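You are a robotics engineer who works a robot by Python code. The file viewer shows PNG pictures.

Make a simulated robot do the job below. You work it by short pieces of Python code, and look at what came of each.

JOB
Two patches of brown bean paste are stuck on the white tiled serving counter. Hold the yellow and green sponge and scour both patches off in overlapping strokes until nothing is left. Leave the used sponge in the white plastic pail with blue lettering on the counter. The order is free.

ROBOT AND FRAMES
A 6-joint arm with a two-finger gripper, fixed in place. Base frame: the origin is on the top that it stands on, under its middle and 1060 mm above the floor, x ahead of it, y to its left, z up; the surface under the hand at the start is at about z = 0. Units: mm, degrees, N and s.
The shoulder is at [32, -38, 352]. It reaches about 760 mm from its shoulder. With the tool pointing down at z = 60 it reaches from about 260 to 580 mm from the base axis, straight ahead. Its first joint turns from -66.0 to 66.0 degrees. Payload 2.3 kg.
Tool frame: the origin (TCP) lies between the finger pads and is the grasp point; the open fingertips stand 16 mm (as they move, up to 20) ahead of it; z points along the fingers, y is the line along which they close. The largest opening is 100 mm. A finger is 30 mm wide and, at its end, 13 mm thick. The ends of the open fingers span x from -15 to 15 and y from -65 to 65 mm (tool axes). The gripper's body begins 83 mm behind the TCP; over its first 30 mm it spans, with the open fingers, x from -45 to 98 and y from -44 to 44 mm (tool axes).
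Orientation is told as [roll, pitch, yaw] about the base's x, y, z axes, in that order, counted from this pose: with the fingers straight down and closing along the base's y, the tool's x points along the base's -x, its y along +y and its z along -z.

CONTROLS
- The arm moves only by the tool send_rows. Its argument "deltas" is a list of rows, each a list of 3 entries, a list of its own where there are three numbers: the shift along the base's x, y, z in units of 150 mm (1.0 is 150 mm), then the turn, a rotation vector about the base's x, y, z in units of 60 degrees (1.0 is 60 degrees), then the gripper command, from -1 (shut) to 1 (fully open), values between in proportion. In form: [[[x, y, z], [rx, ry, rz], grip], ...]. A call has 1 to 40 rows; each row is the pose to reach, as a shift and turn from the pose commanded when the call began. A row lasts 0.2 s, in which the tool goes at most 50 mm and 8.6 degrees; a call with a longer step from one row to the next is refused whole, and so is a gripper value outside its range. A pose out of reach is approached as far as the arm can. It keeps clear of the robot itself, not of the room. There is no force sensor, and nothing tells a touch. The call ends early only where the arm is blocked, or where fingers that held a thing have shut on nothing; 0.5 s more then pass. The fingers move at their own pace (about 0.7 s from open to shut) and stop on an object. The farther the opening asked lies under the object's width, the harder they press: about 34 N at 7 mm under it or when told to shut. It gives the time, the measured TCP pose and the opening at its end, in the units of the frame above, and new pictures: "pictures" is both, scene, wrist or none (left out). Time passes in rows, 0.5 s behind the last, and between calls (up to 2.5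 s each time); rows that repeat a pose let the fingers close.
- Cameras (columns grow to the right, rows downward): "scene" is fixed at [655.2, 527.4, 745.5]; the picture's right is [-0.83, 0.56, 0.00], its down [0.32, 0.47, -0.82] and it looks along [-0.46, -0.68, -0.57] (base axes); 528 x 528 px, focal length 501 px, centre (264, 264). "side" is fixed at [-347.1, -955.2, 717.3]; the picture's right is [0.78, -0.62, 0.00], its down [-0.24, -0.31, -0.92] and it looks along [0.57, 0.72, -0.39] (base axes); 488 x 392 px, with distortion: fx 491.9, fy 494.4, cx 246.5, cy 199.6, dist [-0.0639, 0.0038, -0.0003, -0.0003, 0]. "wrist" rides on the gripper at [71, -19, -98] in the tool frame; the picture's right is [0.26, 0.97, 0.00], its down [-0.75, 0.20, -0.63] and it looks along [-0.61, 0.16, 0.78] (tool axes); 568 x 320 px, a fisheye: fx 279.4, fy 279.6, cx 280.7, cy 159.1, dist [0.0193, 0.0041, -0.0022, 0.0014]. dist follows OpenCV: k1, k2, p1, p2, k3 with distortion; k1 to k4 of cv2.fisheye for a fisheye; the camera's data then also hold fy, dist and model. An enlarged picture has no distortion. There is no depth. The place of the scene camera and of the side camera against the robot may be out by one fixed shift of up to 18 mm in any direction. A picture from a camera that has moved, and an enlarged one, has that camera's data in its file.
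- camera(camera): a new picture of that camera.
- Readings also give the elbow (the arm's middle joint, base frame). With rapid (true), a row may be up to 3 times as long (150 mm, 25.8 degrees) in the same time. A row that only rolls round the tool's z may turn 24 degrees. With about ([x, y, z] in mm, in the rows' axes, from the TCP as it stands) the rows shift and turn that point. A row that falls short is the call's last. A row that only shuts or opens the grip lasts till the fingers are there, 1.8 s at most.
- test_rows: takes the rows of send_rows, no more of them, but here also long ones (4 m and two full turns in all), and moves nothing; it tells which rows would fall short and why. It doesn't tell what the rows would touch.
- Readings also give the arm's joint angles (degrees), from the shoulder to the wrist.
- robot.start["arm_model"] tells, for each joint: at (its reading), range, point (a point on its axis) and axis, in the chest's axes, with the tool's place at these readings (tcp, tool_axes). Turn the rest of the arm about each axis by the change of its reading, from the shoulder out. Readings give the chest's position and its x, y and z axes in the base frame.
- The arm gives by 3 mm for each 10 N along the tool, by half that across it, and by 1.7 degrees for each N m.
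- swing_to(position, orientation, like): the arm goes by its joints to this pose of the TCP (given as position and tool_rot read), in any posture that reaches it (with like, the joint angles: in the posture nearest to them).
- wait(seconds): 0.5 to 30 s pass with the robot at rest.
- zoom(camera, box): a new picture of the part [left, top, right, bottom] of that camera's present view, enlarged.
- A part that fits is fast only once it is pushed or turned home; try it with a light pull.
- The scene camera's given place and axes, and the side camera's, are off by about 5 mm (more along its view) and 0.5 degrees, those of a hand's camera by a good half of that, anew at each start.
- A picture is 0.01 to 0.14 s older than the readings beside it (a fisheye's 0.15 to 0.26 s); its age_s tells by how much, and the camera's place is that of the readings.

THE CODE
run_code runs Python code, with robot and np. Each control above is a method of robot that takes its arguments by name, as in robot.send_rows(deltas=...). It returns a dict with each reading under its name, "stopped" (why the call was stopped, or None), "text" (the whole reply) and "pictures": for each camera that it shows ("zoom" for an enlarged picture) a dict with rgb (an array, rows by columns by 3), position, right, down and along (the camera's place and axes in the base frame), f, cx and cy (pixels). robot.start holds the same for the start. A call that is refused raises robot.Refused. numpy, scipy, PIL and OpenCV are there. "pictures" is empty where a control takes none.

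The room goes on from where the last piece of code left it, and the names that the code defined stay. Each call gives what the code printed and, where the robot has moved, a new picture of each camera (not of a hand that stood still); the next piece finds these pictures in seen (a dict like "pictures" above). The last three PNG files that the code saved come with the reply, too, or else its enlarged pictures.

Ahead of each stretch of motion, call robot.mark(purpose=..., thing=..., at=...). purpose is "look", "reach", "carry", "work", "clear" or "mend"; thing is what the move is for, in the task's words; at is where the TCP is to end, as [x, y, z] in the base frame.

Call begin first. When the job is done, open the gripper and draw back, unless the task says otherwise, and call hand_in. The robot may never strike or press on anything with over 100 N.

Request:
begin()

```text
The code runs in /workdir/runs/start0.
t: 0.0
position: [212.8, -253.3, 506.9]
tool_rot: [0.0, 0.0, 0.0]
finger_gap: 99.9
joint angles: [49.8, 4.3, 0.0, 74.5, 0.0, 101.2, -49.8]
elbow: [63.5, -75.2, 645.9]
chest position: [-0.9, 0.3, 352.4]
chest axes: [[1.0, 0.0, 0.0], [0.0, 1.0, 0.0], [0.0, 0.0, 1.0]]
at 0 s; pictures: scene, wrist, side
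```

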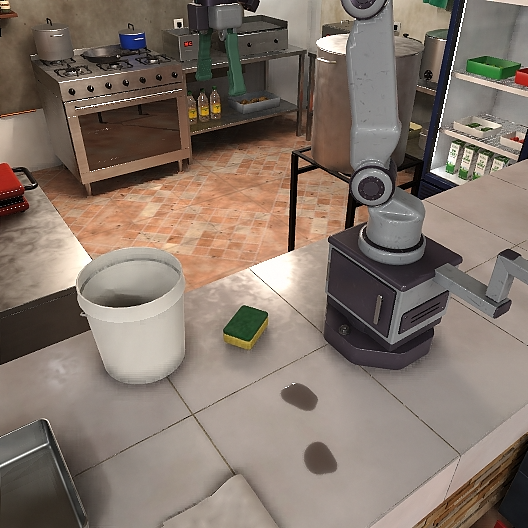

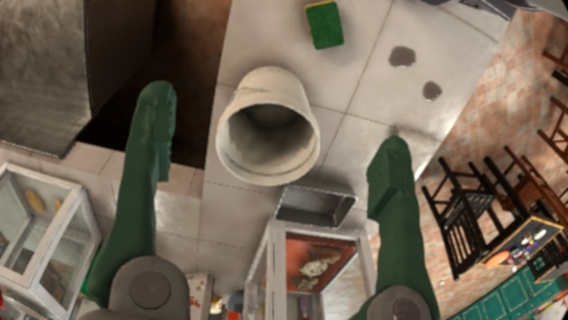

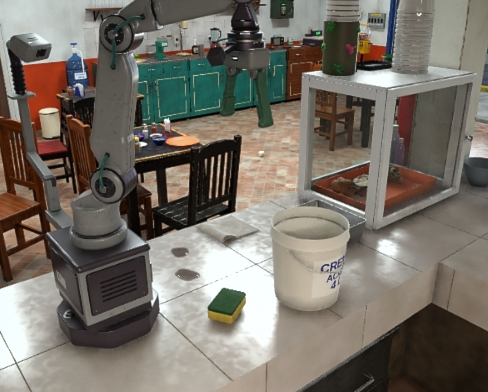

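```python
print(robot.start.keys())
print(robot.start['text'])
print(robot.start['arm_model'])
for k,v in robot.start['pictures'].items():
    print(k,{a:b for a,b in v.items() if a!='rgb'})
from PIL import Image
z1=robot.zoom(camera='scene',box=[200,280,300,380])
z2=robot.zoom(camera='scene',box=[250,365,370,485])
z3=robot.zoom(camera='side',box=[160,235,260,335])
for i,z in enumerate([z1,z2,z3]):
    p=z['pictures']['zoom']; print({a:b for a,b in p.items() if a!='rgb'},p['rgb'].shape)
    Image.fromarray(p['rgb']).save(f'z{i}.png')
```

```text
dict_keys(['stopped', 'text', 't', 'position', 'tool_rot', 'finger_gap', 'joint angles', 'elbow', 'chest position', 'chest axes', 'pictures', 'arm_model'])
t: 0.0
position: [212.8, -253.3, 506.9]
tool_rot: [0.0, 0.0, 0.0]
finger_gap: 99.9
joint angles: [49.8, 4.3, 0.0, 74.5, 0.0, 101.2, -49.8]
elbow: [63.5, -75.2, 645.9]
chest position: [-0.9, 0.3, 352.4]
chest axes: [[1.0, 0.0, 0.0], [0.0, 1.0, 0.0], [0.0, 0.0, 1.0]]
{'at': [49.79, 4.31, 0.0, 74.45, 0.03, 101.19, -49.8], 'range': [[-64.0, 64.0], [-84.0, 118.0], [0.0, 0.0], [2.0, 147.0], [-164.0, 164.0], [-115.0, 115.0], [-172.0, 172.0]], 'point': [[0.0, 0.0, -112.0], [32.3, -38.2, 0.0], [36.6, -43.3, 88.9], [63.5, -75.1, 294.2], [109.4, -129.5, 334.9], [214.1, -253.2, 367.1], [214.1, -253.2, 304.1]], 'axis': [[0.0, 0.0, -1.0], [0.7637, 0.6456, 0.0], [0.0, 0.0, 0.0], [0.7637, 0.6456, 0.0], [0.6332, -0.7491, 0.1948], [0.7636, 0.6457, 0.0005], [0.0009, -0.0002, -1.0]], 'slides': [False, False, False, False, False, False, False], 'tcp': [214.3, -253.3, 154.1], 'tool_axes': [[-1.0, -0.0003, -0.0009], [-0.0003, 1.0, -0.0002], [0.0009, -0.0002, -1.0]]}
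scene {'position': array([655.2, 527.4, 745.5]), 'right': array([-0.8256,  0.5643,  0.    ]), 'down': array([ 0.3201,  0.4683, -0.8236]), 'along': array([-0.4647, -0.6799, -0.5672]), 'f': 501.0, 'cx': 264.0, 'cy': 264.0, 'age_s': 0.037}
wrist {'position': array([ 143.8, -271.4,  603.5]), 'right': array([-2.594e-01,  9.658e-01,  3.000e-04]), 'down': array([0.7503, 0.2014, 0.6297]), 'along': array([ 0.6081,  0.1635, -0.7769]), 'f': 279.4, 'cx': 280.7, 'cy': 159.1, 'fy': 279.6, 'dist': array([ 0.0193,  0.0041, -0.0022,  0.0014]), 'model': 'fisheye', 'age_s': 0.167}
side {'position': array([-347.1, -955.2,  717.3]), 'right': array([ 0.7826, -0.6226,  0.    ]), 'down': array([-0.2432, -0.3057, -0.9206]), 'along': array([ 0.5731,  0.7204, -0.3906]), 'f': 491.9, 'cx': 246.5, 'cy': 199.6, 'fy': 494.4, 'dist': array([-0.0639,  0.0038, -0.0003, -0.0003,  0.    ]), 'model': 'radial', 'age_s': 0.028}
{'position': array([655.2, 527.4, 745.5]), 'right': array([-0.8256,  0.5643,  0.    ]), 'down': array([ 0.3201,  0.4683, -0.8236]), 'along': array([-0.4647, -0.6799, -0.5672]), 'f': 2645.2, 'cx': 337.9, 'cy': -84.5, 'age_s': 0.037} (528, 528, 3)
{'position': array([655.2, 527.4, 745.5]), 'right': array([-0.8256,  0.5643,  0.    ]), 'down': array([ 0.3201,  0.4683, -0.8236]), 'along': array([-0.4647, -0.6799, -0.5672]), 'f': 2204.3, 'cx': 61.6, 'cy': -444.4, 'age_s': 0.037} (528, 528, 3)
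{'position': array([-347.1, -955.2,  717.3]), 'right': array([ 0.7826, -0.6226,  0.    ]), 'down': array([-0.2432, -0.3057, -0.9206]), 'along': array([ 0.5731,  0.7204, -0.3906]), 'f': 1917.8, 'cx': 387.3, 'cy': -137.4, 'age_s': 0.028} (392, 488, 3)
at 0 s; pictures: z0.png, z1.png, z2.png
```

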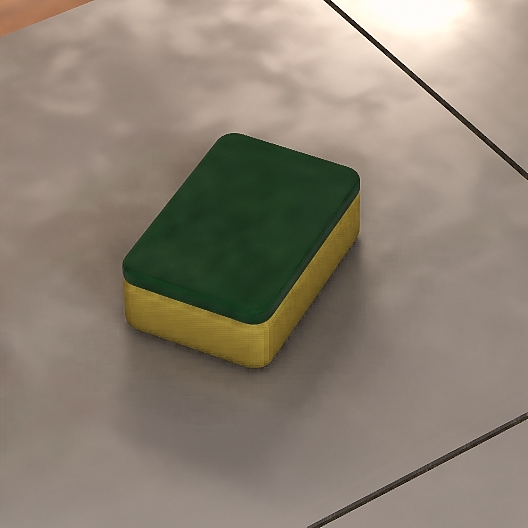

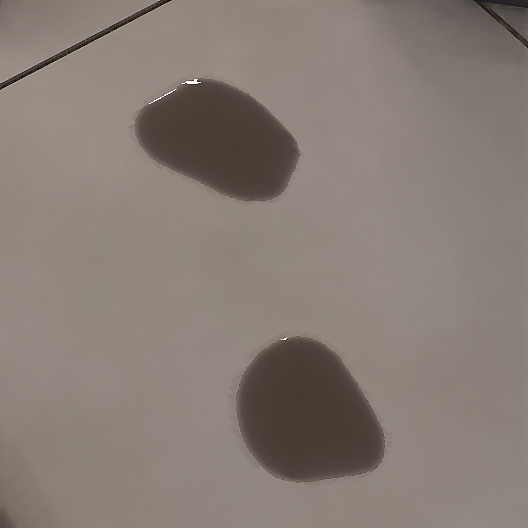

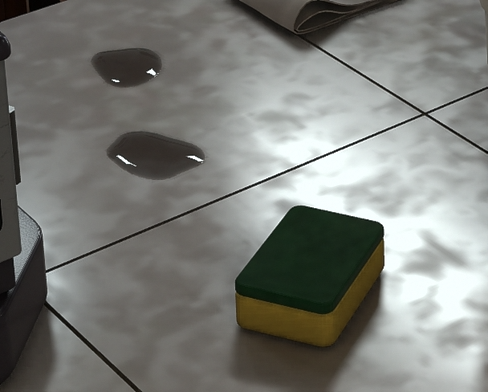

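```python
import cv2
def ray(p,u,v):
    f=p['f'];fy=p.get('fy',f)
    if p.get('model')=='fisheye':
        K=np.array([[f,0,p['cx']],[0,fy,p['cy']],[0,0,1]])
        x,y=cv2.fisheye.undistortPoints(np.array([[[u,v]]],float),K,np.array(p['dist'],float))[0,0]
    elif p.get('model')=='radial':
        K=np.array([[f,0,p['cx']],[0,fy,p['cy']],[0,0,1]])
        x,y=cv2.undistortPoints(np.array([[[u,v]]],float),K,np.array(p['dist'],float))[0,0]
    else:
        x=(u-p['cx'])/f;y=(v-p['cy'])/fy
    d=np.array(p['right'])*x+np.array(p['down'])*y+np.array(p['along'])
    return np.array(p['position'],float),d/np.linalg.norm(d)
def onz(p,u,v,z=0):
    o,d=ray(p,u,v);return o+d*(z-o[2])/d[2]
def tri(*obs):
    A=np.zeros((3,3));b=np.zeros(3);R=[]
    for p,u,v in obs:
        o,d=ray(p,u,v);M=np.eye(3)-np.outer(d,d);A+=M;b+=M@o;R.append((o,M))
    X=np.linalg.solve(A,b)
    return X.round(1),[round(float(np.linalg.norm(M@(X-o))),1) for o,M in R]
def proj(p,X):
    d=np.array(X,float)-p['position'];c=np.array([d@p['right'],d@p['down'],d@p['along']])
    f=p['f'];fy=p.get('fy',f);K=np.array([[f,0,p['cx']],[0,fy,p['cy']],[0,0,1]])
    if p.get('model')=='fisheye':
        return cv2.fisheye.projectPoints(c.reshape(1,1,3),np.zeros(3),np.zeros(3),K,np.array(p['dist'],float))[0][0,0]
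    if p.get('model')=='radial':
        return cv2.projectPoints(c.reshape(1,1,3),np.zeros(3),np.zeros(3),K,np.array(p['dist'],float))[0][0,0]
    return np.array([f*c[0]/c[2]+p['cx'],fy*c[1]/c[2]+p['cy']])
np.set_printoptions(suppress=True,precision=1)
P1,P2,P3=[z['pictures']['zoom'] for z in (z1,z2,z3)]
print('patch1',tri((P2,217,140),(P3,156,155)),onz(P2,217,140),onz(P3,156,155))
print('patch2',tri((P2,308,412),(P3,127,67)),onz(P2,308,412),onz(P3,127,67))
# sponge top corners
sc=[(226,128),(366,172),(264,320),(117,274)]
sd=[(331,308),(232,289),(295,203),(389,221)]
for a,b in zip(sc,sd): print(tri((P1,*a),(P3,*b)),onz(P1,*a,30),onz(P3,*b,30))
z4=robot.zoom(camera='wrist',box=[280,0,460,110])
z5=robot.zoom(camera='scene',box=[55,235,215,395])
z6=robot.zoom(camera='side',box=[250,195,375,320])
for i,z in enumerate([z4,z5,z6]):
    p=z['pictures']['zoom']; print({a:b for a,b in p.items() if a!='rgb'},p['rgb'].shape)
    Image.fromarray(p['rgb']).save(f'z{i}.png')
P4,P5,P6=[z['pictures']['zoom'] for z in (z4,z5,z6)]
```

```text
patch1 (array([243.3,  43.8,   8.5]), [1.1, 1.1]) [239.5  37.7  -0. ] [249.5  56.5   0. ]
patch2 (array([294.3, 166.1,   7.3]), [1.1, 1.1]) [291.7 162.   -0. ] [300.1 178.4   0. ]
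(array([ 205.4, -210.8,   42.6]), [1.7, 1.7]) [ 198.7 -225.1   30. ] [ 214.2 -195.9   30. ]
(array([ 172. , -156.8,   40.4]), [1.3, 1.3]) [ 166.  -167.6   30. ] [ 179.  -143.7   30. ]
(array([ 255. , -106.1,   41. ]), [1.3, 1.3]) [ 249.8 -116.8   30. ] [263.6 -91.6  30. ]
(array([ 288.7, -159.8,   41.5]), [1.4, 1.4]) [ 283.8 -172.    30. ] [ 298.3 -145.7   30. ]
{'position': array([ 143.8, -271.4,  603.5]), 'right': array([-0.3,  1. ,  0. ]), 'down': array([0.8, 0.2, 0.6]), 'along': array([ 0.6,  0.2, -0.8]), 'f': 671.8, 'cx': 1.6, 'cy': 594.2, 'age_s': 0.167} (568, 568, 3)
{'position': array([655.2, 527.4, 745.5]), 'right': array([-0.8,  0.6,  0. ]), 'down': array([ 0.3,  0.5, -0.8]), 'along': array([-0.5, -0.7, -0.6]), 'f': 1653.3, 'cx': 689.7, 'cy': 95.7, 'age_s': 0.037} (528, 528, 3)
{'position': array([-347.1, -955.2,  717.3]), 'right': array([ 0.8, -0.6,  0. ]), 'down': array([-0.2, -0.3, -0.9]), 'along': array([ 0.6,  0.7, -0.4]), 'f': 1535.5, 'cx': 36.0, 'cy': 14.3, 'age_s': 0.028} (392, 488, 3)
at 0 s; pictures: z0.png, z1.png, z2.png
```

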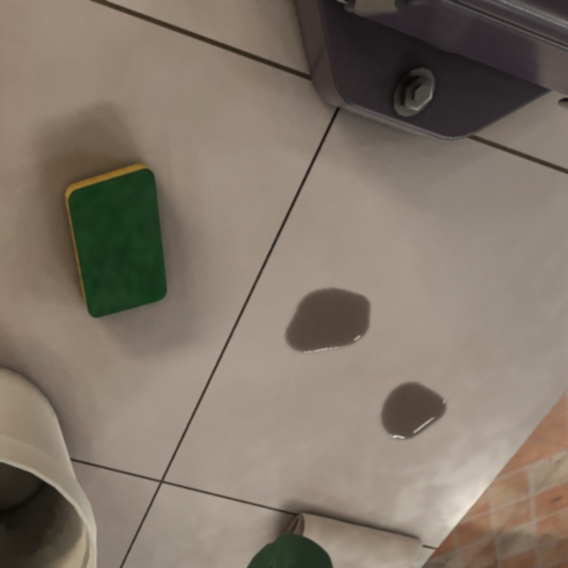

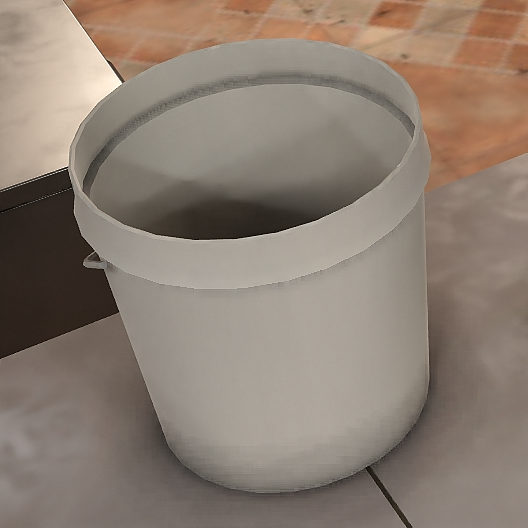

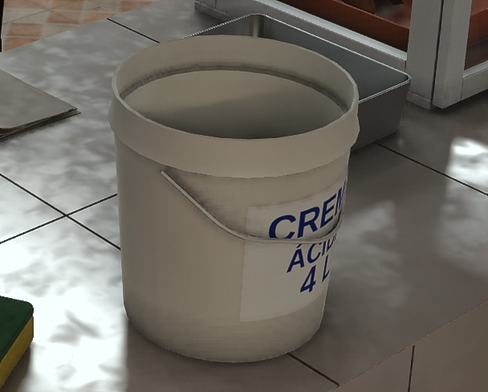

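```python
print('patch1 wrist',onz(P4,329,319,1),'patch2',onz(P4,412,410,1))
sw=[(65,190),(154,164),(168,298),(89,320)]
for a,b,c in zip(sc,sd,sw): print(tri((P1,*a),(P3,*b))[0],onz(P4,*c,33))
print('tile cross',onz(P4,162,482),onz(P3,426,114),onz(P3,426,114,7.5),onz(robot.start['pictures']['scene'],193,414,7.5))
za=robot.zoom(camera='scene',box=[310,280,450,420])['pictures']['zoom']
zb=robot.zoom(camera='side',box=[45,240,185,380])['pictures']['zoom']
zc=robot.zoom(camera='scene',box=[170,0,280,110])['pictures']['zoom']
zd=robot.zoom(camera='side',box=[200,40,300,140])['pictures']['zoom']
Image.fromarray(za['rgb']).save('z0.png');Image.fromarray(zc['rgb']).save('z1.png');Image.fromarray(zd['rgb']).save('z2.png')
T=np.array(robot.start['position'])
for s in (-1,1):
    X=T+[0,s*56.5,-16]; print(X,proj(zc,X),proj(zd,X),proj(robot.start['pictures']['wrist'],X))
```

```text
patch1 wrist [245.3  49.8   1. ] patch2 [298.6 171.7   1. ]
[ 205.4 -210.8   42.6] [ 209.1 -205.5   33. ]
[ 172.  -156.8   40.4] [ 177.1 -148.8   33. ]
[ 255.  -106.1   41. ] [ 259.1 -101.6   33. ]
[ 288.7 -159.8   41.5] [ 291.7 -157.2   33. ]
tile cross [431.8 -24.8   0. ] [434.4 -18.4   0. ] [426.2 -28.2   7.5] [426.8 -34.6   7.5]
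[ 212.8 -309.8  490.9] [170.8 419.6] [309.7 348.9] [164.4 102.3]
[ 212.8 -196.8  490.9] [327.2 493.4] [161.8 303. ] [382.9 151.3]
at 0 s; pictures: z0.png, z1.png, z2.png
```

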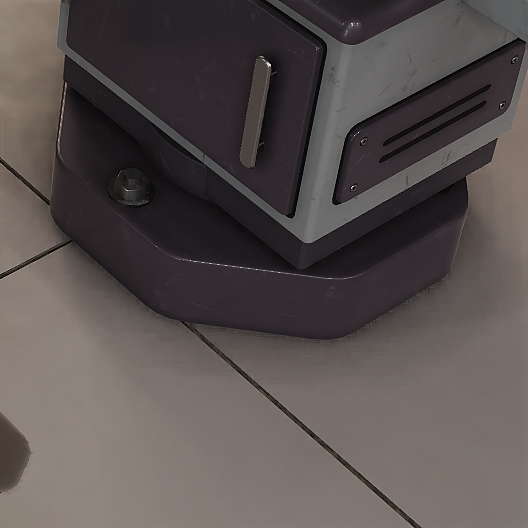

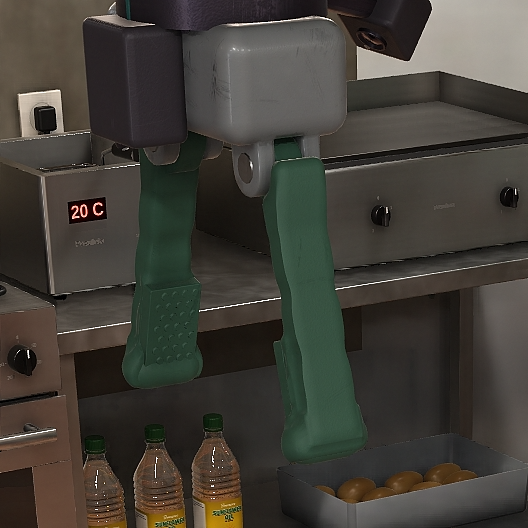

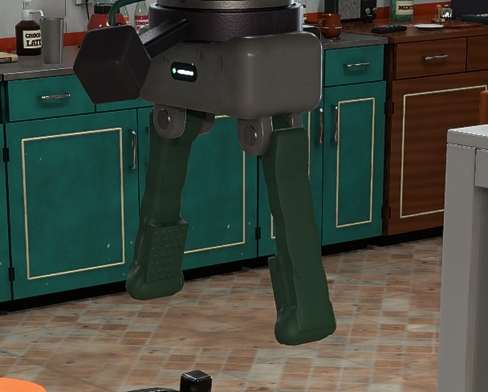

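```python
print(tri((zc,163,383),(zd,306,339)),T+[0,-56.5,-16])
print(tri((zc,324,455),(zd,156,295)),T+[0,56.5,-16])
from scipy.optimize import least_squares
from scipy.spatial.transform import Rotation as Rot
rim5=[(69,160),(80,125),(120,85),(180,55),(250,40),(320,40),(380,60),(415,95),(421,130),(400,172),(350,208),(280,232),(200,240),(130,228),(85,198)]
rim6=[(112,82),(122,60),(160,42),(220,35),(280,41),(330,58),(357,85),(355,108),(320,130),(260,139),(200,135),(150,119),(122,100)]
def res(x):
    r=[]
    for p,pts in((P5,rim5),(P6,rim6)):
        for u,v in pts:
            X=onz(p,u,v,x[2]);r.append(np.hypot(X[0]-x[0],X[1]-x[1])-x[3])
    return r
s=least_squares(res,[430,-200,180,90]);print(s.x,np.std(s.fun))
W0=robot.start['pictures']['wrist']
zw=robot.zoom(camera='wrist',box=[200,55,340,195])['pictures']['zoom']
Image.fromarray(zw['rgb']).save('z0.png')
def outline(p,seed,z,tol=10):
    g=cv2.GaussianBlur(p['rgb'],(3,3),0).astype(float).mean(2)
    th=(g[seed[1],seed[0]]+np.median(g[max(0,seed[1]-90):seed[1]+90,max(0,seed[0]-110):seed[0]+110][[0,-1]]))/2
    n,l=cv2.connectedComponents((g<th).astype(np.uint8))
    m=(l==l[seed[1],seed[0]]).astype(np.uint8)
    c=cv2.findContours(m,cv2.RETR_EXTERNAL,cv2.CHAIN_APPROX_NONE)[0][0][:,0]
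    return np.array([onz(p,u,v,z) for u,v in c])
for p,seeds,z in ((P4,[(329,319),(412,410)],1),(P2,[(217,140),(308,412)],8)):
    for sd_ in seeds:
        o=outline(p,sd_,z);print(o.min(0),o.max(0),o.mean(0))
O1=outline(P4,(329,319),1);O2=outline(P4,(412,410),1)
print('cloth',onz(P4,298,515),onz(P4,420,540),'edge',onz(P4,436,548),onz(P4,566,392),'base',onz(P4,338,108),onz(P4,455,140),onz(P4,310,78))
```

```text
(array([ 206.4, -319.5,  500.1]), [3.6, 3.6]) [ 212.8 -309.8  490.9]
(array([ 203. , -209.5,  499.2]), [2.5, 2.5]) [ 212.8 -196.8  490.9]
[ 435.  -222.1  210.2   94.2] 2.7258007015199057
[220.9  18.2   1. ] [275.9  86.5   1. ] [246.9  50.3   1. ]
[274.7 141.7   1. ] [324.8 202.    1. ] [299.  170.4   1. ]
[216.2  10.    8. ] [272.3  80.2   8. ] [243.5  42.5   8. ]
[270.7 135.1   8. ] [323.7 197.5   8. ] [296.2 166.5   8. ]
cloth [431.2 129.9   0. ] [425.3 274.7   0. ] edge [429.9 298.4   0. ] [246.5 299.7   0. ] base [112.1 -25.9   0. ] [106.5  69.5   0. ] [101.9 -55.    0. ]
at 0 s; pictures: z0.png
```

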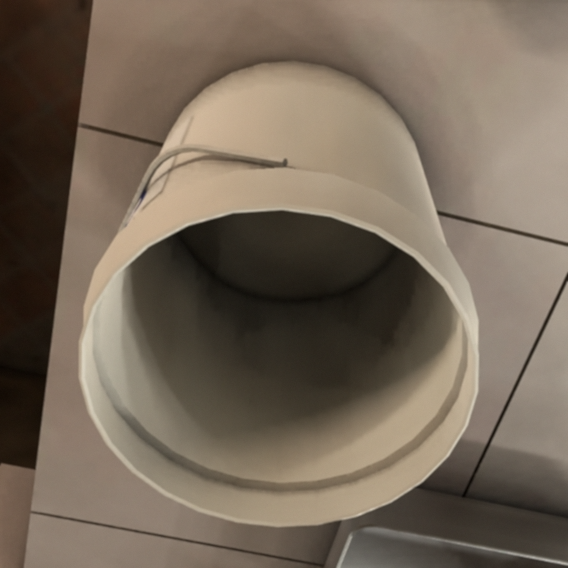

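```python
rimw=[(80,360),(90,310),(130,260),(190,222),(270,209),(350,222),(420,262),(465,315),(479,370),(465,430),(425,480),(360,516),(290,526),(220,518),(150,484),(100,428)]
for z in (198,202,206):
    pts=np.array([onz(zw,u,v,z) for u,v in rimw])
    s=least_squares(lambda x:np.hypot(pts[:,0]-x[0],pts[:,1]-x[1])-x[2],[430,-200,90]);print(z,s.x)
cmd={'p':np.array([213.1,-253.2,506.7]),'R':Rot.identity(),'g':1.0}
def RR(yaw,pitch=0,roll=0): return Rot.from_euler('xyz',[roll,pitch,yaw],degrees=True)
def mkrows(poses):
    return [[list(map(float,(np.array(p)-cmd['p'])/150)),list(map(float,(R*cmd['R'].inv()).as_rotvec(degrees=True)/60)),float(g)] for p,R,g in poses]
def send(poses,**k):
    r=robot.send_rows(deltas=mkrows(poses),**k)
    cmd['p']=np.array(poses[-1][0],float);cmd['R']=poses[-1][1];cmd['g']=poses[-1][2]
    print(r['text']);return r
def test(poses):
    r=robot.test_rows(deltas=mkrows(poses));print(r['text']);return r
test([((234,-153,130),RR(31),1),((234,-153,26),RR(31),1),((240,-140,60),RR(31),1),((255,-30,50),RR(0),1),((255,-30,22),RR(0),1),((250,50,22),RR(0),1),((240,50,22),RR(0),1),((230,50,22),RR(0),1),((220,50,22),RR(0),1)])
test([((440,-215,300),RR(-26),1),((440,-215,120),RR(-26),1),((440,-215,40),RR(-26),1)])
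```

```text
198 [ 443.9 -214.9   94. ]
202 [ 440.9 -215.4   93.1]
206 [ 437.9 -216.    92.2]
every row is in reach
every row is in reach
at 0 s; pictures: scene, wrist, side
```

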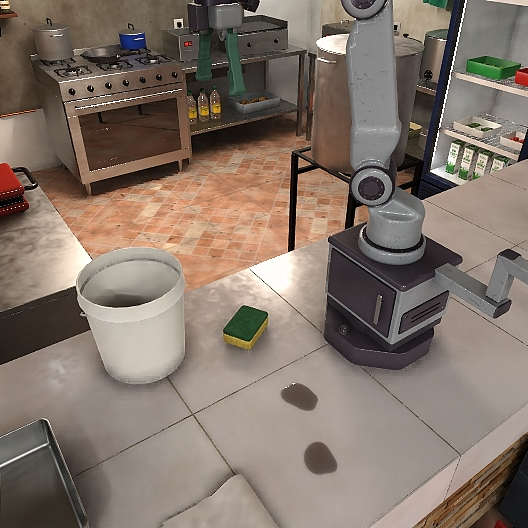

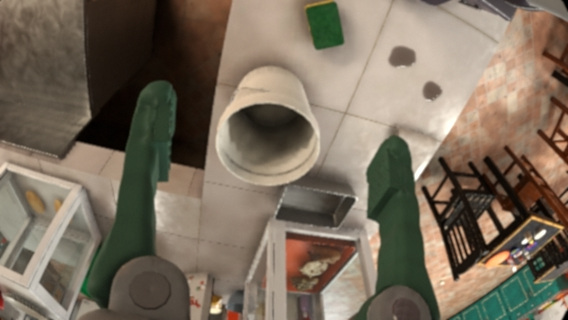

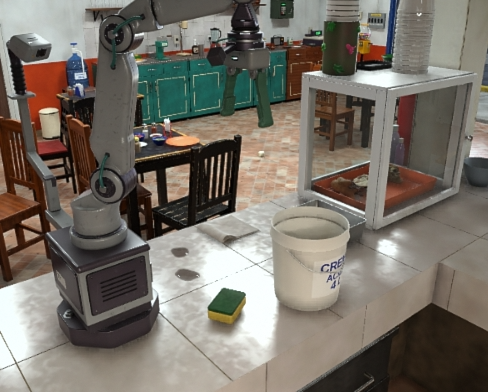

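```python
from scipy.spatial.transform import Slerp
def seg(p1,R1,g1,n,p0=None,R0=None,g0=None,ease=True):
    p0=cmd['p'] if p0 is None else np.array(p0,float);R0=cmd['R'] if R0 is None else R0;g0=cmd['g'] if g0 is None else g0
    sl=Slerp([0,1],Rot.concatenate([R0,R1]));out=[]
    for i in range(1,n+1):
        t=i/n
        s=(0.35*t+0.65*(3*t*t-2*t**3)) if ease else t
        s=min(s,1.0)
        out.append((p0+(np.array(p1,float)-p0)*s,sl(s),g0+(g1-g0)*s))
    return out
path=seg((234,-153,90),RR(31),1,13)
t=test(path)
if 'every row is in reach' in t['text']:
    robot.mark(purpose='reach',thing='yellow and green sponge',at=[234,-153,27])
    r=send(path)
    zw1=robot.zoom(camera='wrist',box=[140,0,440,300])['pictures']['zoom']
    zs1=robot.zoom(camera='scene',box=[190,245,310,365])['pictures']['zoom']
    zd1=robot.zoom(camera='side',box=[170,230,280,330])['pictures']['zoom']
    for i,p in enumerate([zw1,zs1,zd1]): Image.fromarray(p['rgb']).save(f'z{i}.png')
```

```text
every row is in reach
t: 3.1
position: [236.7, -153.4, 88.0]
tool_rot: [0.1, 0.1, 30.7]
finger_gap: 99.9
joint angles: [33.2, 44.7, 0.0, 140.2, 0.8, -4.8, -64.6]
elbow: [231.4, -151.2, 546.1]
joints allow a turn about the tool's z of: [240.0, -110.0]
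chest position: [-0.9, 0.3, 352.4]
chest axes: [[1.0, 0.0, 0.0], [0.0, 1.0, 0.0], [0.0, 0.0, 1.0]]
at 3 s; pictures: scene, wrist, side, z0.png, z1.png, z2.png
```

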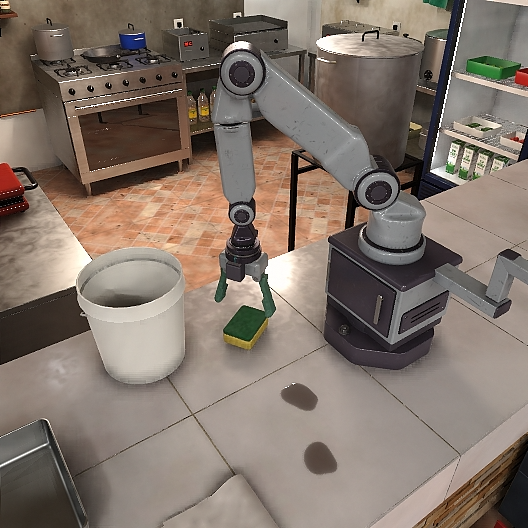

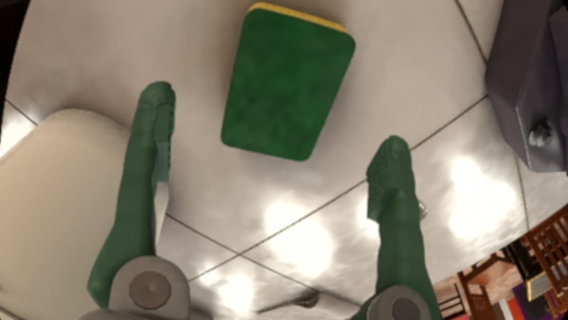

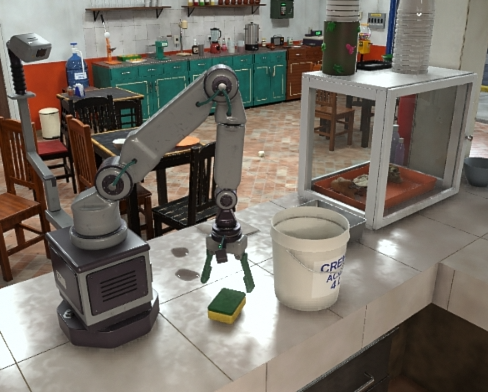

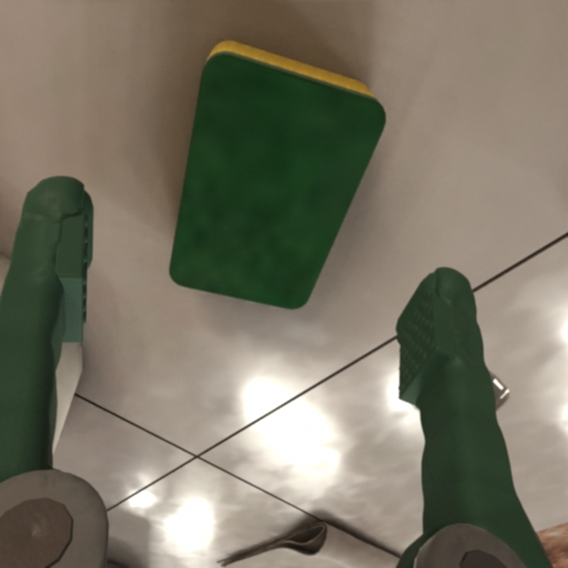

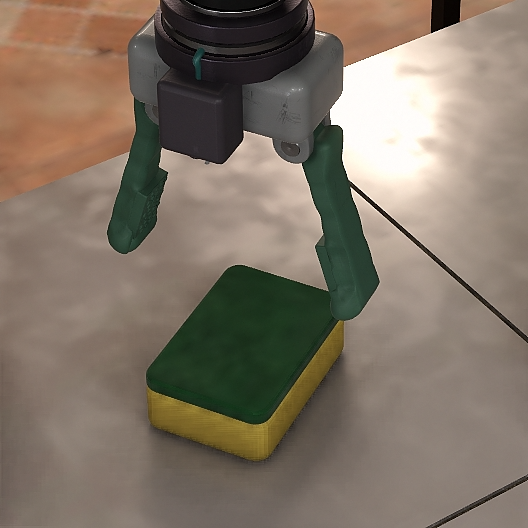

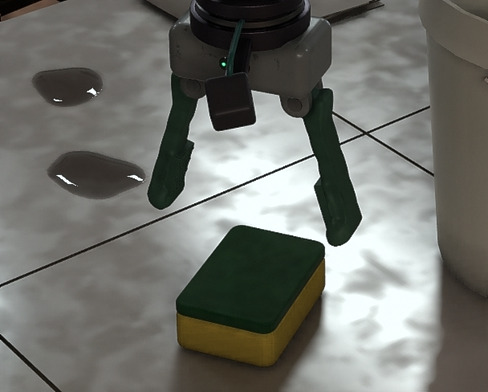

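```python
r=robot.camera(camera='wrist');print(r['text'])
sw1=[(205,47),(392,103),(302,311),(167,283)]
for z in (30,33,36):
    c=np.array([onz(zw1,*a,z) for a in sw1]);print(z,c.mean(0),np.linalg.norm(c-np.roll(c,1,0),axis=1),np.degrees(np.arctan2(*((c[2]+c[3]-c[0]-c[1])[[1,0]]))))
for a,b in zip(sw,sw1): print(tri((P4,*a),(zw1,*b)))
print('tile cross',tri((P4,162,482),(zw1,197,456)))
print('tips',tri((zs1,122,250),(zd1,342,237)),tri((zs1,358,308),(zd1,163,205)))
T=np.array([236.7,-153.4,88.0]);print([T+RR(30.7).apply([0,s*56.5,-16]) for s in (-1,1)])
print('height', tri((zs1,262,459),(zs1,262,459.1),(zd1,242,265)))
# sponge height from the near corner in scene view
b=onz(zs1,260,460,7.5);print(b,[ (h,proj(zs1,b+[0,0,h])) for h in (28,30,32,34)])
```

```text
taken
30 [ 237.2 -152.    30. ] [94.8 64.1 94.9 63.8] 30.40744353512102
33 [ 236.2 -153.1   33. ] [92.9 62.9 93.1 62.6] 30.407443535120997
36 [ 235.2 -154.1   36. ] [91.1 61.6 91.2 61.4] 30.40744353512101
(array([ 210.7, -204.5,   32.6]), [1.8, 1.8])
(array([ 178.7, -145.5,   20.3]), [1.0, 1.0])
(array([ 259.7, -102. ,   32.8]), [0.8, 0.8])
(array([ 291.3, -157.2,   34.6]), [0.3, 0.3])
tile cross (array([432.1, -25.4,  -0. ]), [0.7, 0.7])
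tips (array([ 265.4, -206.7,   78.9]), [5.3, 5.3]) (array([ 198.6, -110.6,   78.7]), [1.9, 1.9])
[array([ 265.5, -202. ,   72. ]), array([ 207.9, -104.8,   72. ])]
height (array([ 254.4, -111.4,   12.1]), [0.3, 0.3, 0.6])
[ 253.3 -115.6    7.5] [(28, array([258.9, 416.4])), (30, array([258.9, 413.2])), (32, array([258.8, 410. ])), (34, array([258.7, 406.8]))]
at 3 s; pictures: none, as the robot has not moved
```

```python
robot.mark(purpose='reach',thing='yellow and green sponge',at=[236,-153,28])
path=seg((235,-153,29),RR(30.7),0.75,4)
path+=[(path[-1][0],path[-1][1],-1.0)]
r=send(path)
zw2=robot.zoom(camera='wrist',box=[140,0,440,300])['pictures']['zoom']
zs2=robot.zoom(camera='scene',box=[190,245,310,365])['pictures']['zoom']
zd2=robot.zoom(camera='side',box=[170,230,280,330])['pictures']['zoom']
for i,p in enumerate([zw2,zs2,zd2]): Image.fromarray(p['rgb']).save(f'z{i}.png')
```

```text
t: 6.5
position: [237.2, -153.8, 28.5]
tool_rot: [-0.2, -0.1, 30.8]
finger_gap: 15.9
joint angles: [33.0, 58.9, 0.0, 135.8, 0.1, -15.0, -63.9]
elbow: [266.6, -173.9, 485.4]
joints allow a turn about the tool's z of: [230.0, -110.0]
chest position: [-0.9, 0.3, 352.4]
chest axes: [[1.0, 0.0, 0.0], [0.0, 1.0, 0.0], [0.0, 0.0, 1.0]]
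at 7 s; pictures: scene, wrist, side, z0.png, z1.png, z2.png
```

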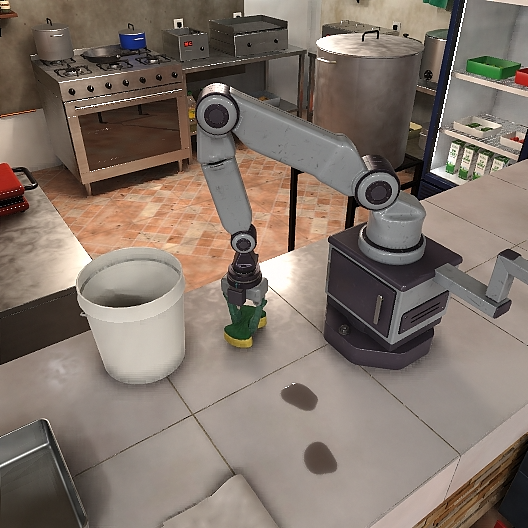

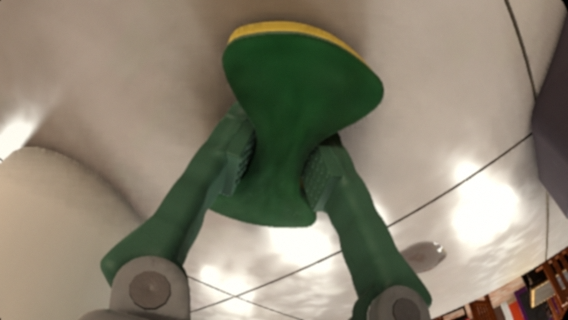

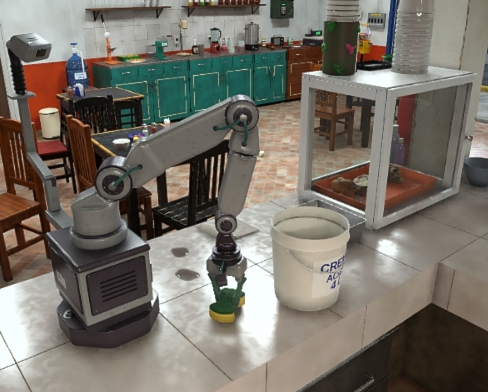

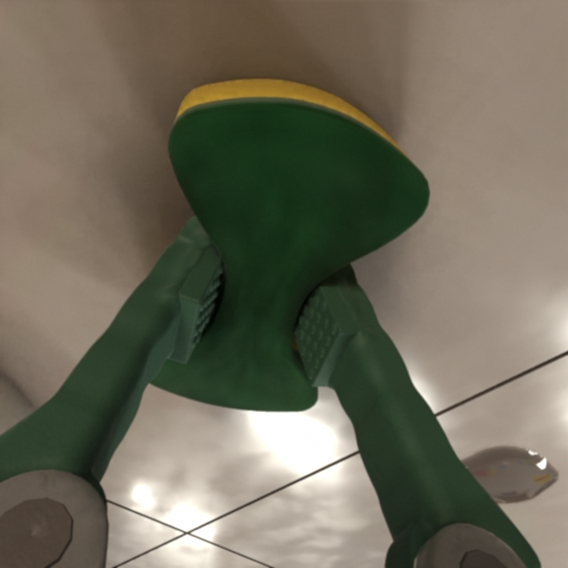

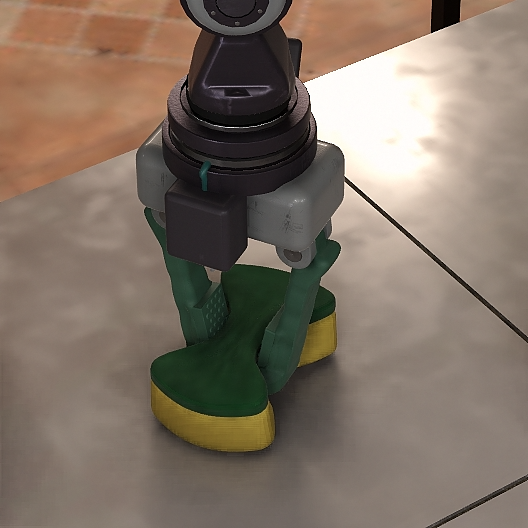

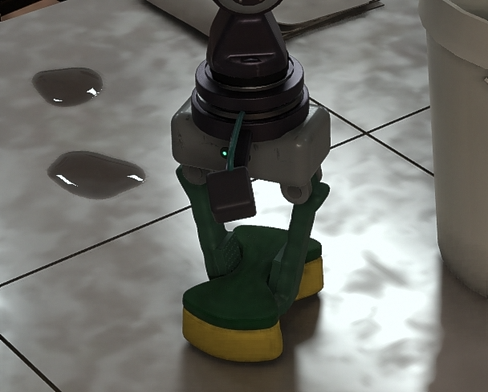

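```python
from scipy.interpolate import PchipInterpolator
def curve(pts,yaws,n,g=None,w=None,ease=True):
    pts=np.vstack([cmd['p'],np.array(pts,float)]);y0=cmd['R'].as_euler('xyz',degrees=True)[2]
    yaws=np.r_[y0,yaws]
    d=np.r_[0,np.cumsum(np.linalg.norm(np.diff(pts,axis=0),axis=1) if w is None else w)];d/=d[-1]
    f=PchipInterpolator(d,pts);fy=PchipInterpolator(d,yaws);out=[]
    for i in range(1,n+1):
        t=i/n;s=(0.5*t+0.5*(3*t*t-2*t**3)) if ease else t
        out.append((f(s),RR(float(fy(s))),cmd['g'] if g is None else g))
    return out
path=curve([(238,-143,48),(252,-80,54),(256,-20,44),(257,-8,25)],[28,14,2,0],9)
for p in path: print(p[0],p[1].as_euler('xyz',degrees=True))
t=test(path+[((257,105,24),RR(0),-1),((247,-5,24),RR(0),-1),((237,-5,24),RR(0),-1),((237,105,24),RR(0),-1)])
if 'every row is in reach' in t['text']:
    robot.mark(purpose='carry',thing='yellow and green sponge',at=[257,-8,25])
    r=send(path)
    zw3=robot.zoom(camera='wrist',box=[140,0,440,300])['pictures']['zoom']
    zs3=robot.zoom(camera='scene',box=[225,320,325,420])['pictures']['zoom']
    zd3=robot.zoom(camera='side',box=[160,225,260,305])['pictures']['zoom']
    for i,p in enumerate([zw3,zs3,zd3]): Image.fromarray(p['rgb']).save(f'z{i}.png')
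```

```text
[ 236.6 -148.    42.3] [ 0.   0.  29.3]
[ 239.5 -137.6   49.4] [ 0.   0.  26.7]
[ 244.5 -118.6   52.2] [ 0.   0.  22.3]
[250.  -93.8  53.8] [ 0.   0.  16.9]
[252.9 -69.5  53.7] [ 0.   0.  11.8]
[254.5 -44.8  50.9] [0.  0.  6.8]
[255.6 -25.2  46.1] [0.  0.  2.9]
[256.5 -13.9  37.5] [0.  0.  0.9]
[257.  -8.  25.] [0. 0. 0.]
every row is in reach
t: 8.7
position: [258.4, -9.4, 24.5]
tool_rot: [-0.1, 0.0, 0.0]
finger_gap: 15.9
joint angles: [1.9, 60.9, 0.0, 140.4, 0.3, -21.4, -2.2]
elbow: [321.4, -9.7, 473.6]
joints allow a turn about the tool's z of: [170.0, -170.0]
chest position: [-0.9, 0.3, 352.4]
chest axes: [[1.0, 0.0, 0.0], [0.0, 1.0, 0.0], [0.0, 0.0, 1.0]]
at 9 s; pictures: scene, wrist, side, z0.png, z1.png, z2.png
```

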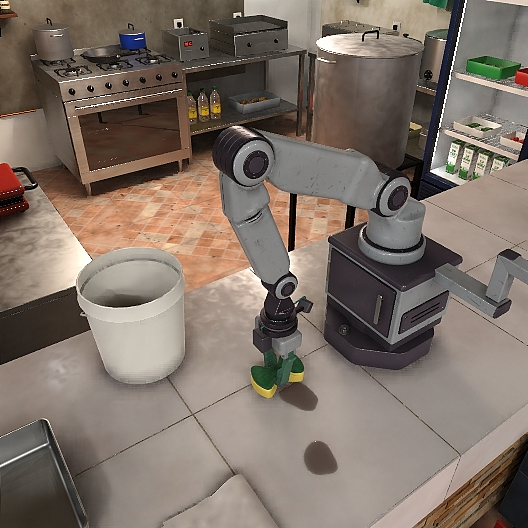

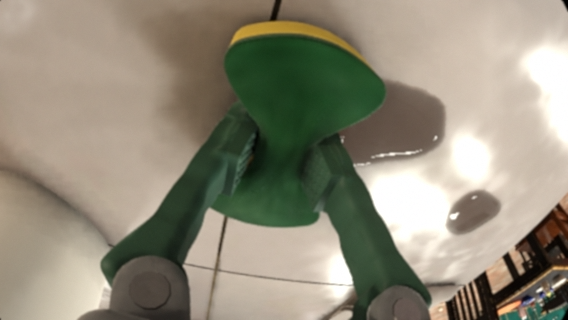

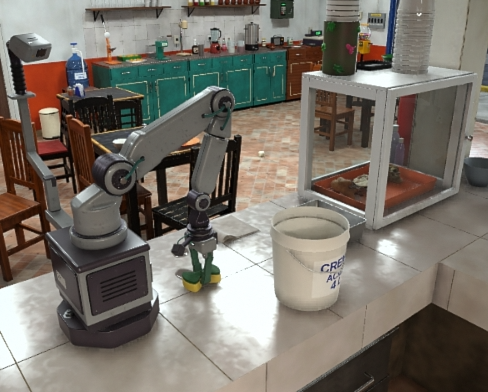

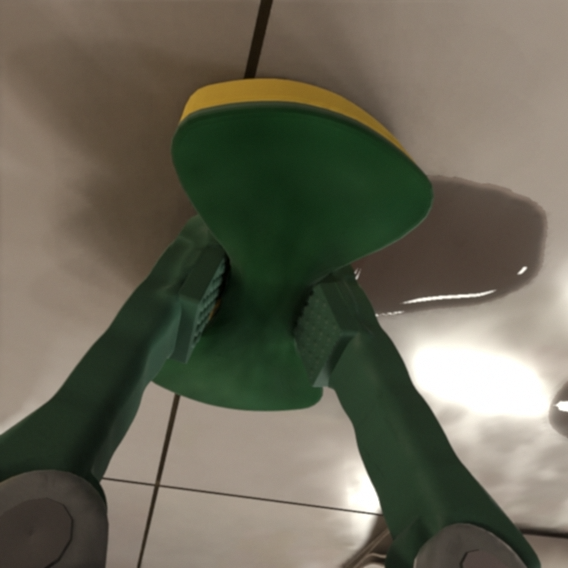

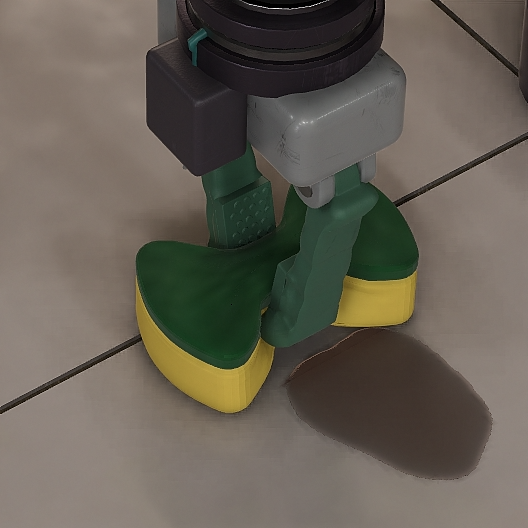

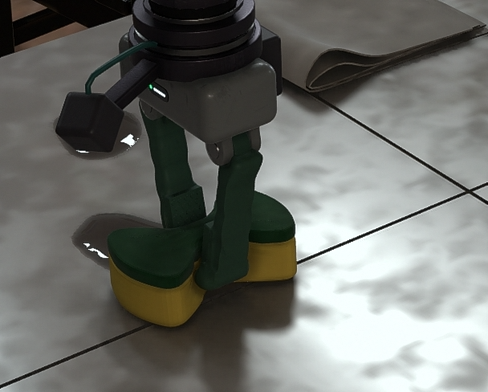

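```python
def strokes(ends,z,n=4,yaw=0):
    out=[];p0=cmd['p'].copy()
    for (x,y) in ends:
        for i in range(1,n+1):
            t=i/n;s=0.5*t+0.5*(3*t*t-2*t**3);sx=min(1,t*n/1.3)
            out.append((np.array([p0[0]+(x-p0[0])*sx,p0[1]+(y-p0[1])*s,p0[2]+(z-p0[2])*sx]),RR(yaw),-1.0))
        p0=np.array([x,y,z],float)
    return out
path=strokes([(257,108),(246,-5),(235,115)],24.5)
robot.mark(purpose='work',thing='first patch of brown bean paste',at=[235,115,24.5])
r=send(path)
def look(sb,db,wb=[40,0,360,320]):
    a=robot.zoom(camera='wrist',box=wb)['pictures']['zoom']
    b=robot.zoom(camera='scene',box=sb)['pictures']['zoom']
    c=robot.zoom(camera='side',box=db)['pictures']['zoom']
    for i,p in enumerate([a,b,c]): Image.fromarray(p['rgb']).save(f'z{i}.png')
    return a,b,c
L=look([250,355,380,485],[145,225,245,305])
```

```text
t: 11.5
position: [236.9, 116.1, 25.1]
tool_rot: [-0.1, 0.0, 0.0]
finger_gap: 15.9
joint angles: [-26.3, 60.5, 0.0, 139.4, 0.4, -20.0, 25.8]
elbow: [287.5, 143.7, 472.2]
joints allow a turn about the tool's z of: [140.0, -190.0]
chest position: [-0.9, 0.3, 352.4]
chest axes: [[1.0, 0.0, 0.0], [0.0, 1.0, 0.0], [0.0, 0.0, 1.0]]
at 11 s; pictures: scene, wrist, side, z0.png, z1.png, z2.png
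```

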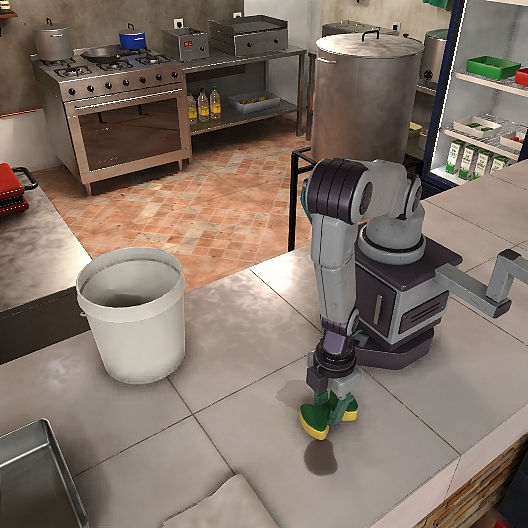

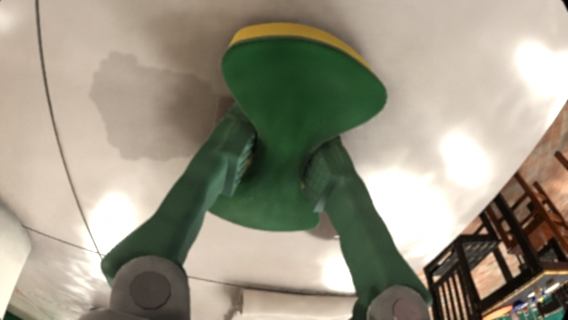

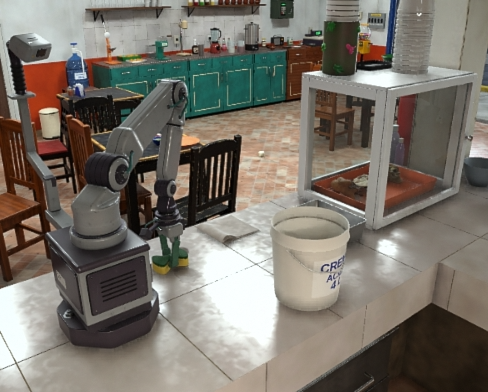

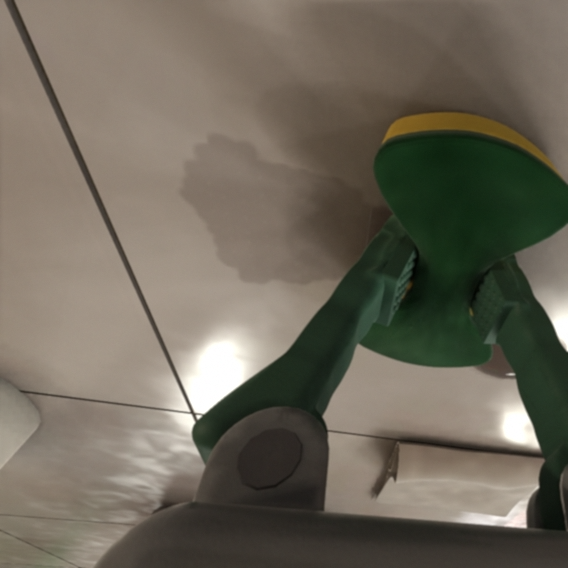

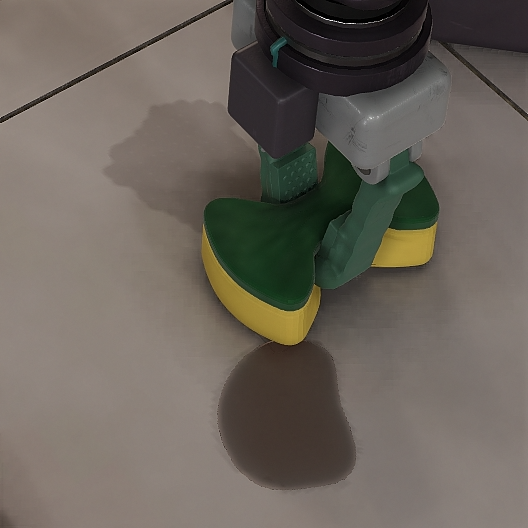

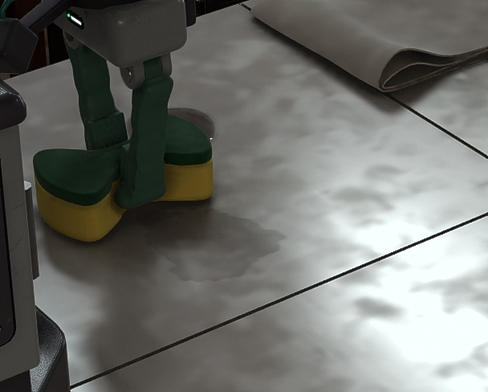

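```python
from PIL import ImageDraw
def rect(p,off=(0,0,0),xr=(160,380),yr=(-80,280),s=2.5):
    xs=np.arange(xr[0],xr[1],1/s);ys=np.arange(yr[0],yr[1],1/s)
    Y,X=np.meshgrid(ys,xs)
    D=np.stack([X+off[0],Y+off[1],0*X+off[2]],-1)-p['position']
    c=D@p['along'];a=(D@p['right'])/c;b=(D@p['down'])/c
    if p.get('model')=='fisheye':
        rr=np.hypot(a,b);th=np.arctan(rr);k=p['dist'];td=th*(1+k[0]*th**2+k[1]*th**4+k[2]*th**6+k[3]*th**8);a=a*td/rr;b=b*td/rr
    u=p['f']*a+p['cx'];v=p.get('fy',p['f'])*b+p['cy'];u[c<=0]=-10
    im=cv2.remap(p['rgb'],u.astype(np.float32),v.astype(np.float32),cv2.INTER_LINEAR)
    im=np.clip((im.astype(float)-60)*1.9,0,255).astype(np.uint8)
    I=Image.fromarray(im);d=ImageDraw.Draw(I)
    for x in range(xr[0],xr[1],20):
        d.text((0,(x-xr[0])*s-5),str(x),fill=(255,0,0))
        for y in range(yr[0],yr[1],20):
            d.point(((y-yr[0])*s,(x-xr[0])*s),fill=(0,0,255))
    for y in range(yr[0],yr[1],20): d.text(((y-yr[0])*s-5,0),str(y),fill=(255,0,0))
    return I
SO=(-3,-6,7.5)
rect(L[0]).save('z0.png');rect(L[1],SO).save('z1.png')
```

```text
at 11 s; pictures: z0.png, z1.png
```

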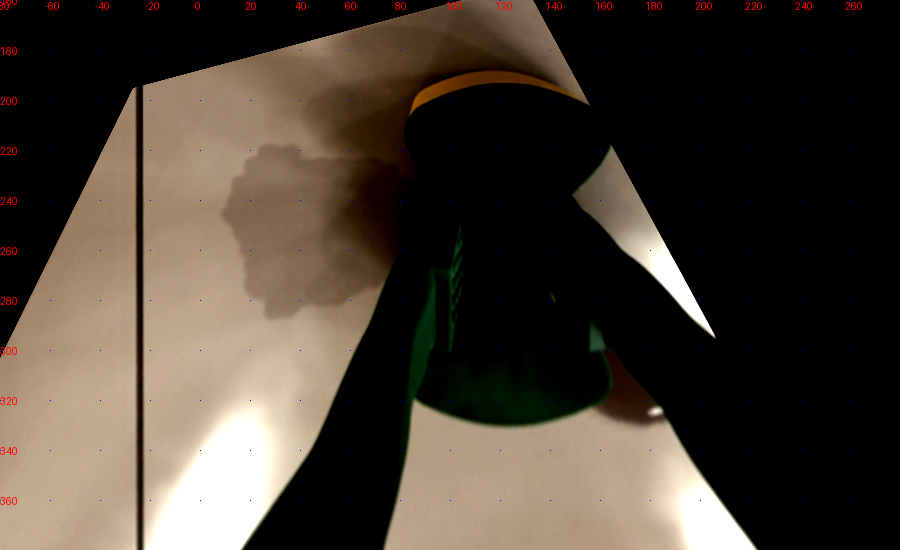

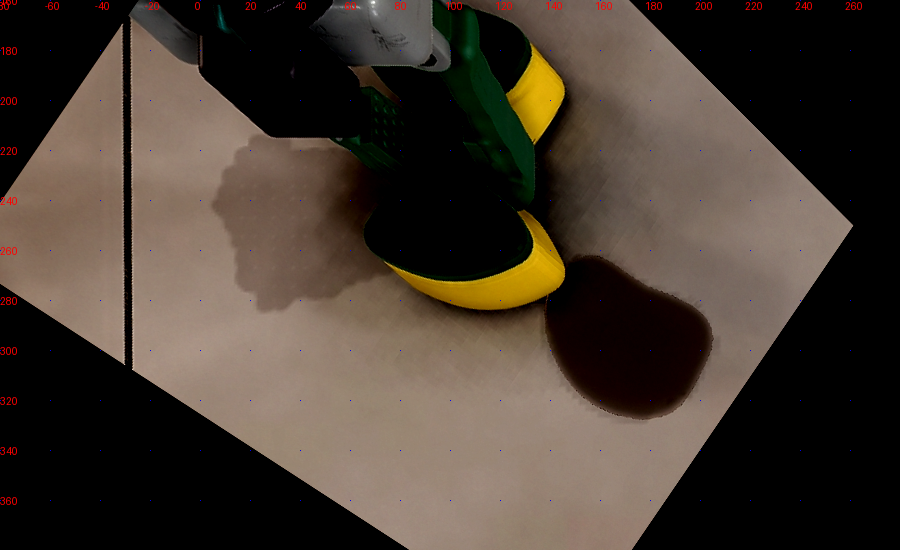

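```python
SO=(-6,-10,7.5)
path=strokes([(242,-15),(258,112),(250,-28)],23.5)
robot.mark(purpose='work',thing='first patch of brown bean paste',at=[250,-28,23.5])
r=send(path)
L=look([250,355,380,485],[145,225,245,305],[248,0,568,320])
rect(L[0]).save('z0.png');rect(L[1],SO).save('z2.png')
```

```text
t: 14.3
position: [250.6, -27.9, 22.0]
tool_rot: [0.1, -0.2, 0.1]
finger_gap: 15.9
joint angles: [6.3, 62.1, 0.0, 141.4, -0.4, -23.7, -6.1]
elbow: [322.5, -36.8, 468.4]
joints allow a turn about the tool's z of: [170.0, -160.0]
chest position: [-0.9, 0.3, 352.4]
chest axes: [[1.0, 0.0, 0.0], [0.0, 1.0, 0.0], [0.0, 0.0, 1.0]]
at 14 s; pictures: scene, wrist, side, z1.png, z0.png, z2.png
```

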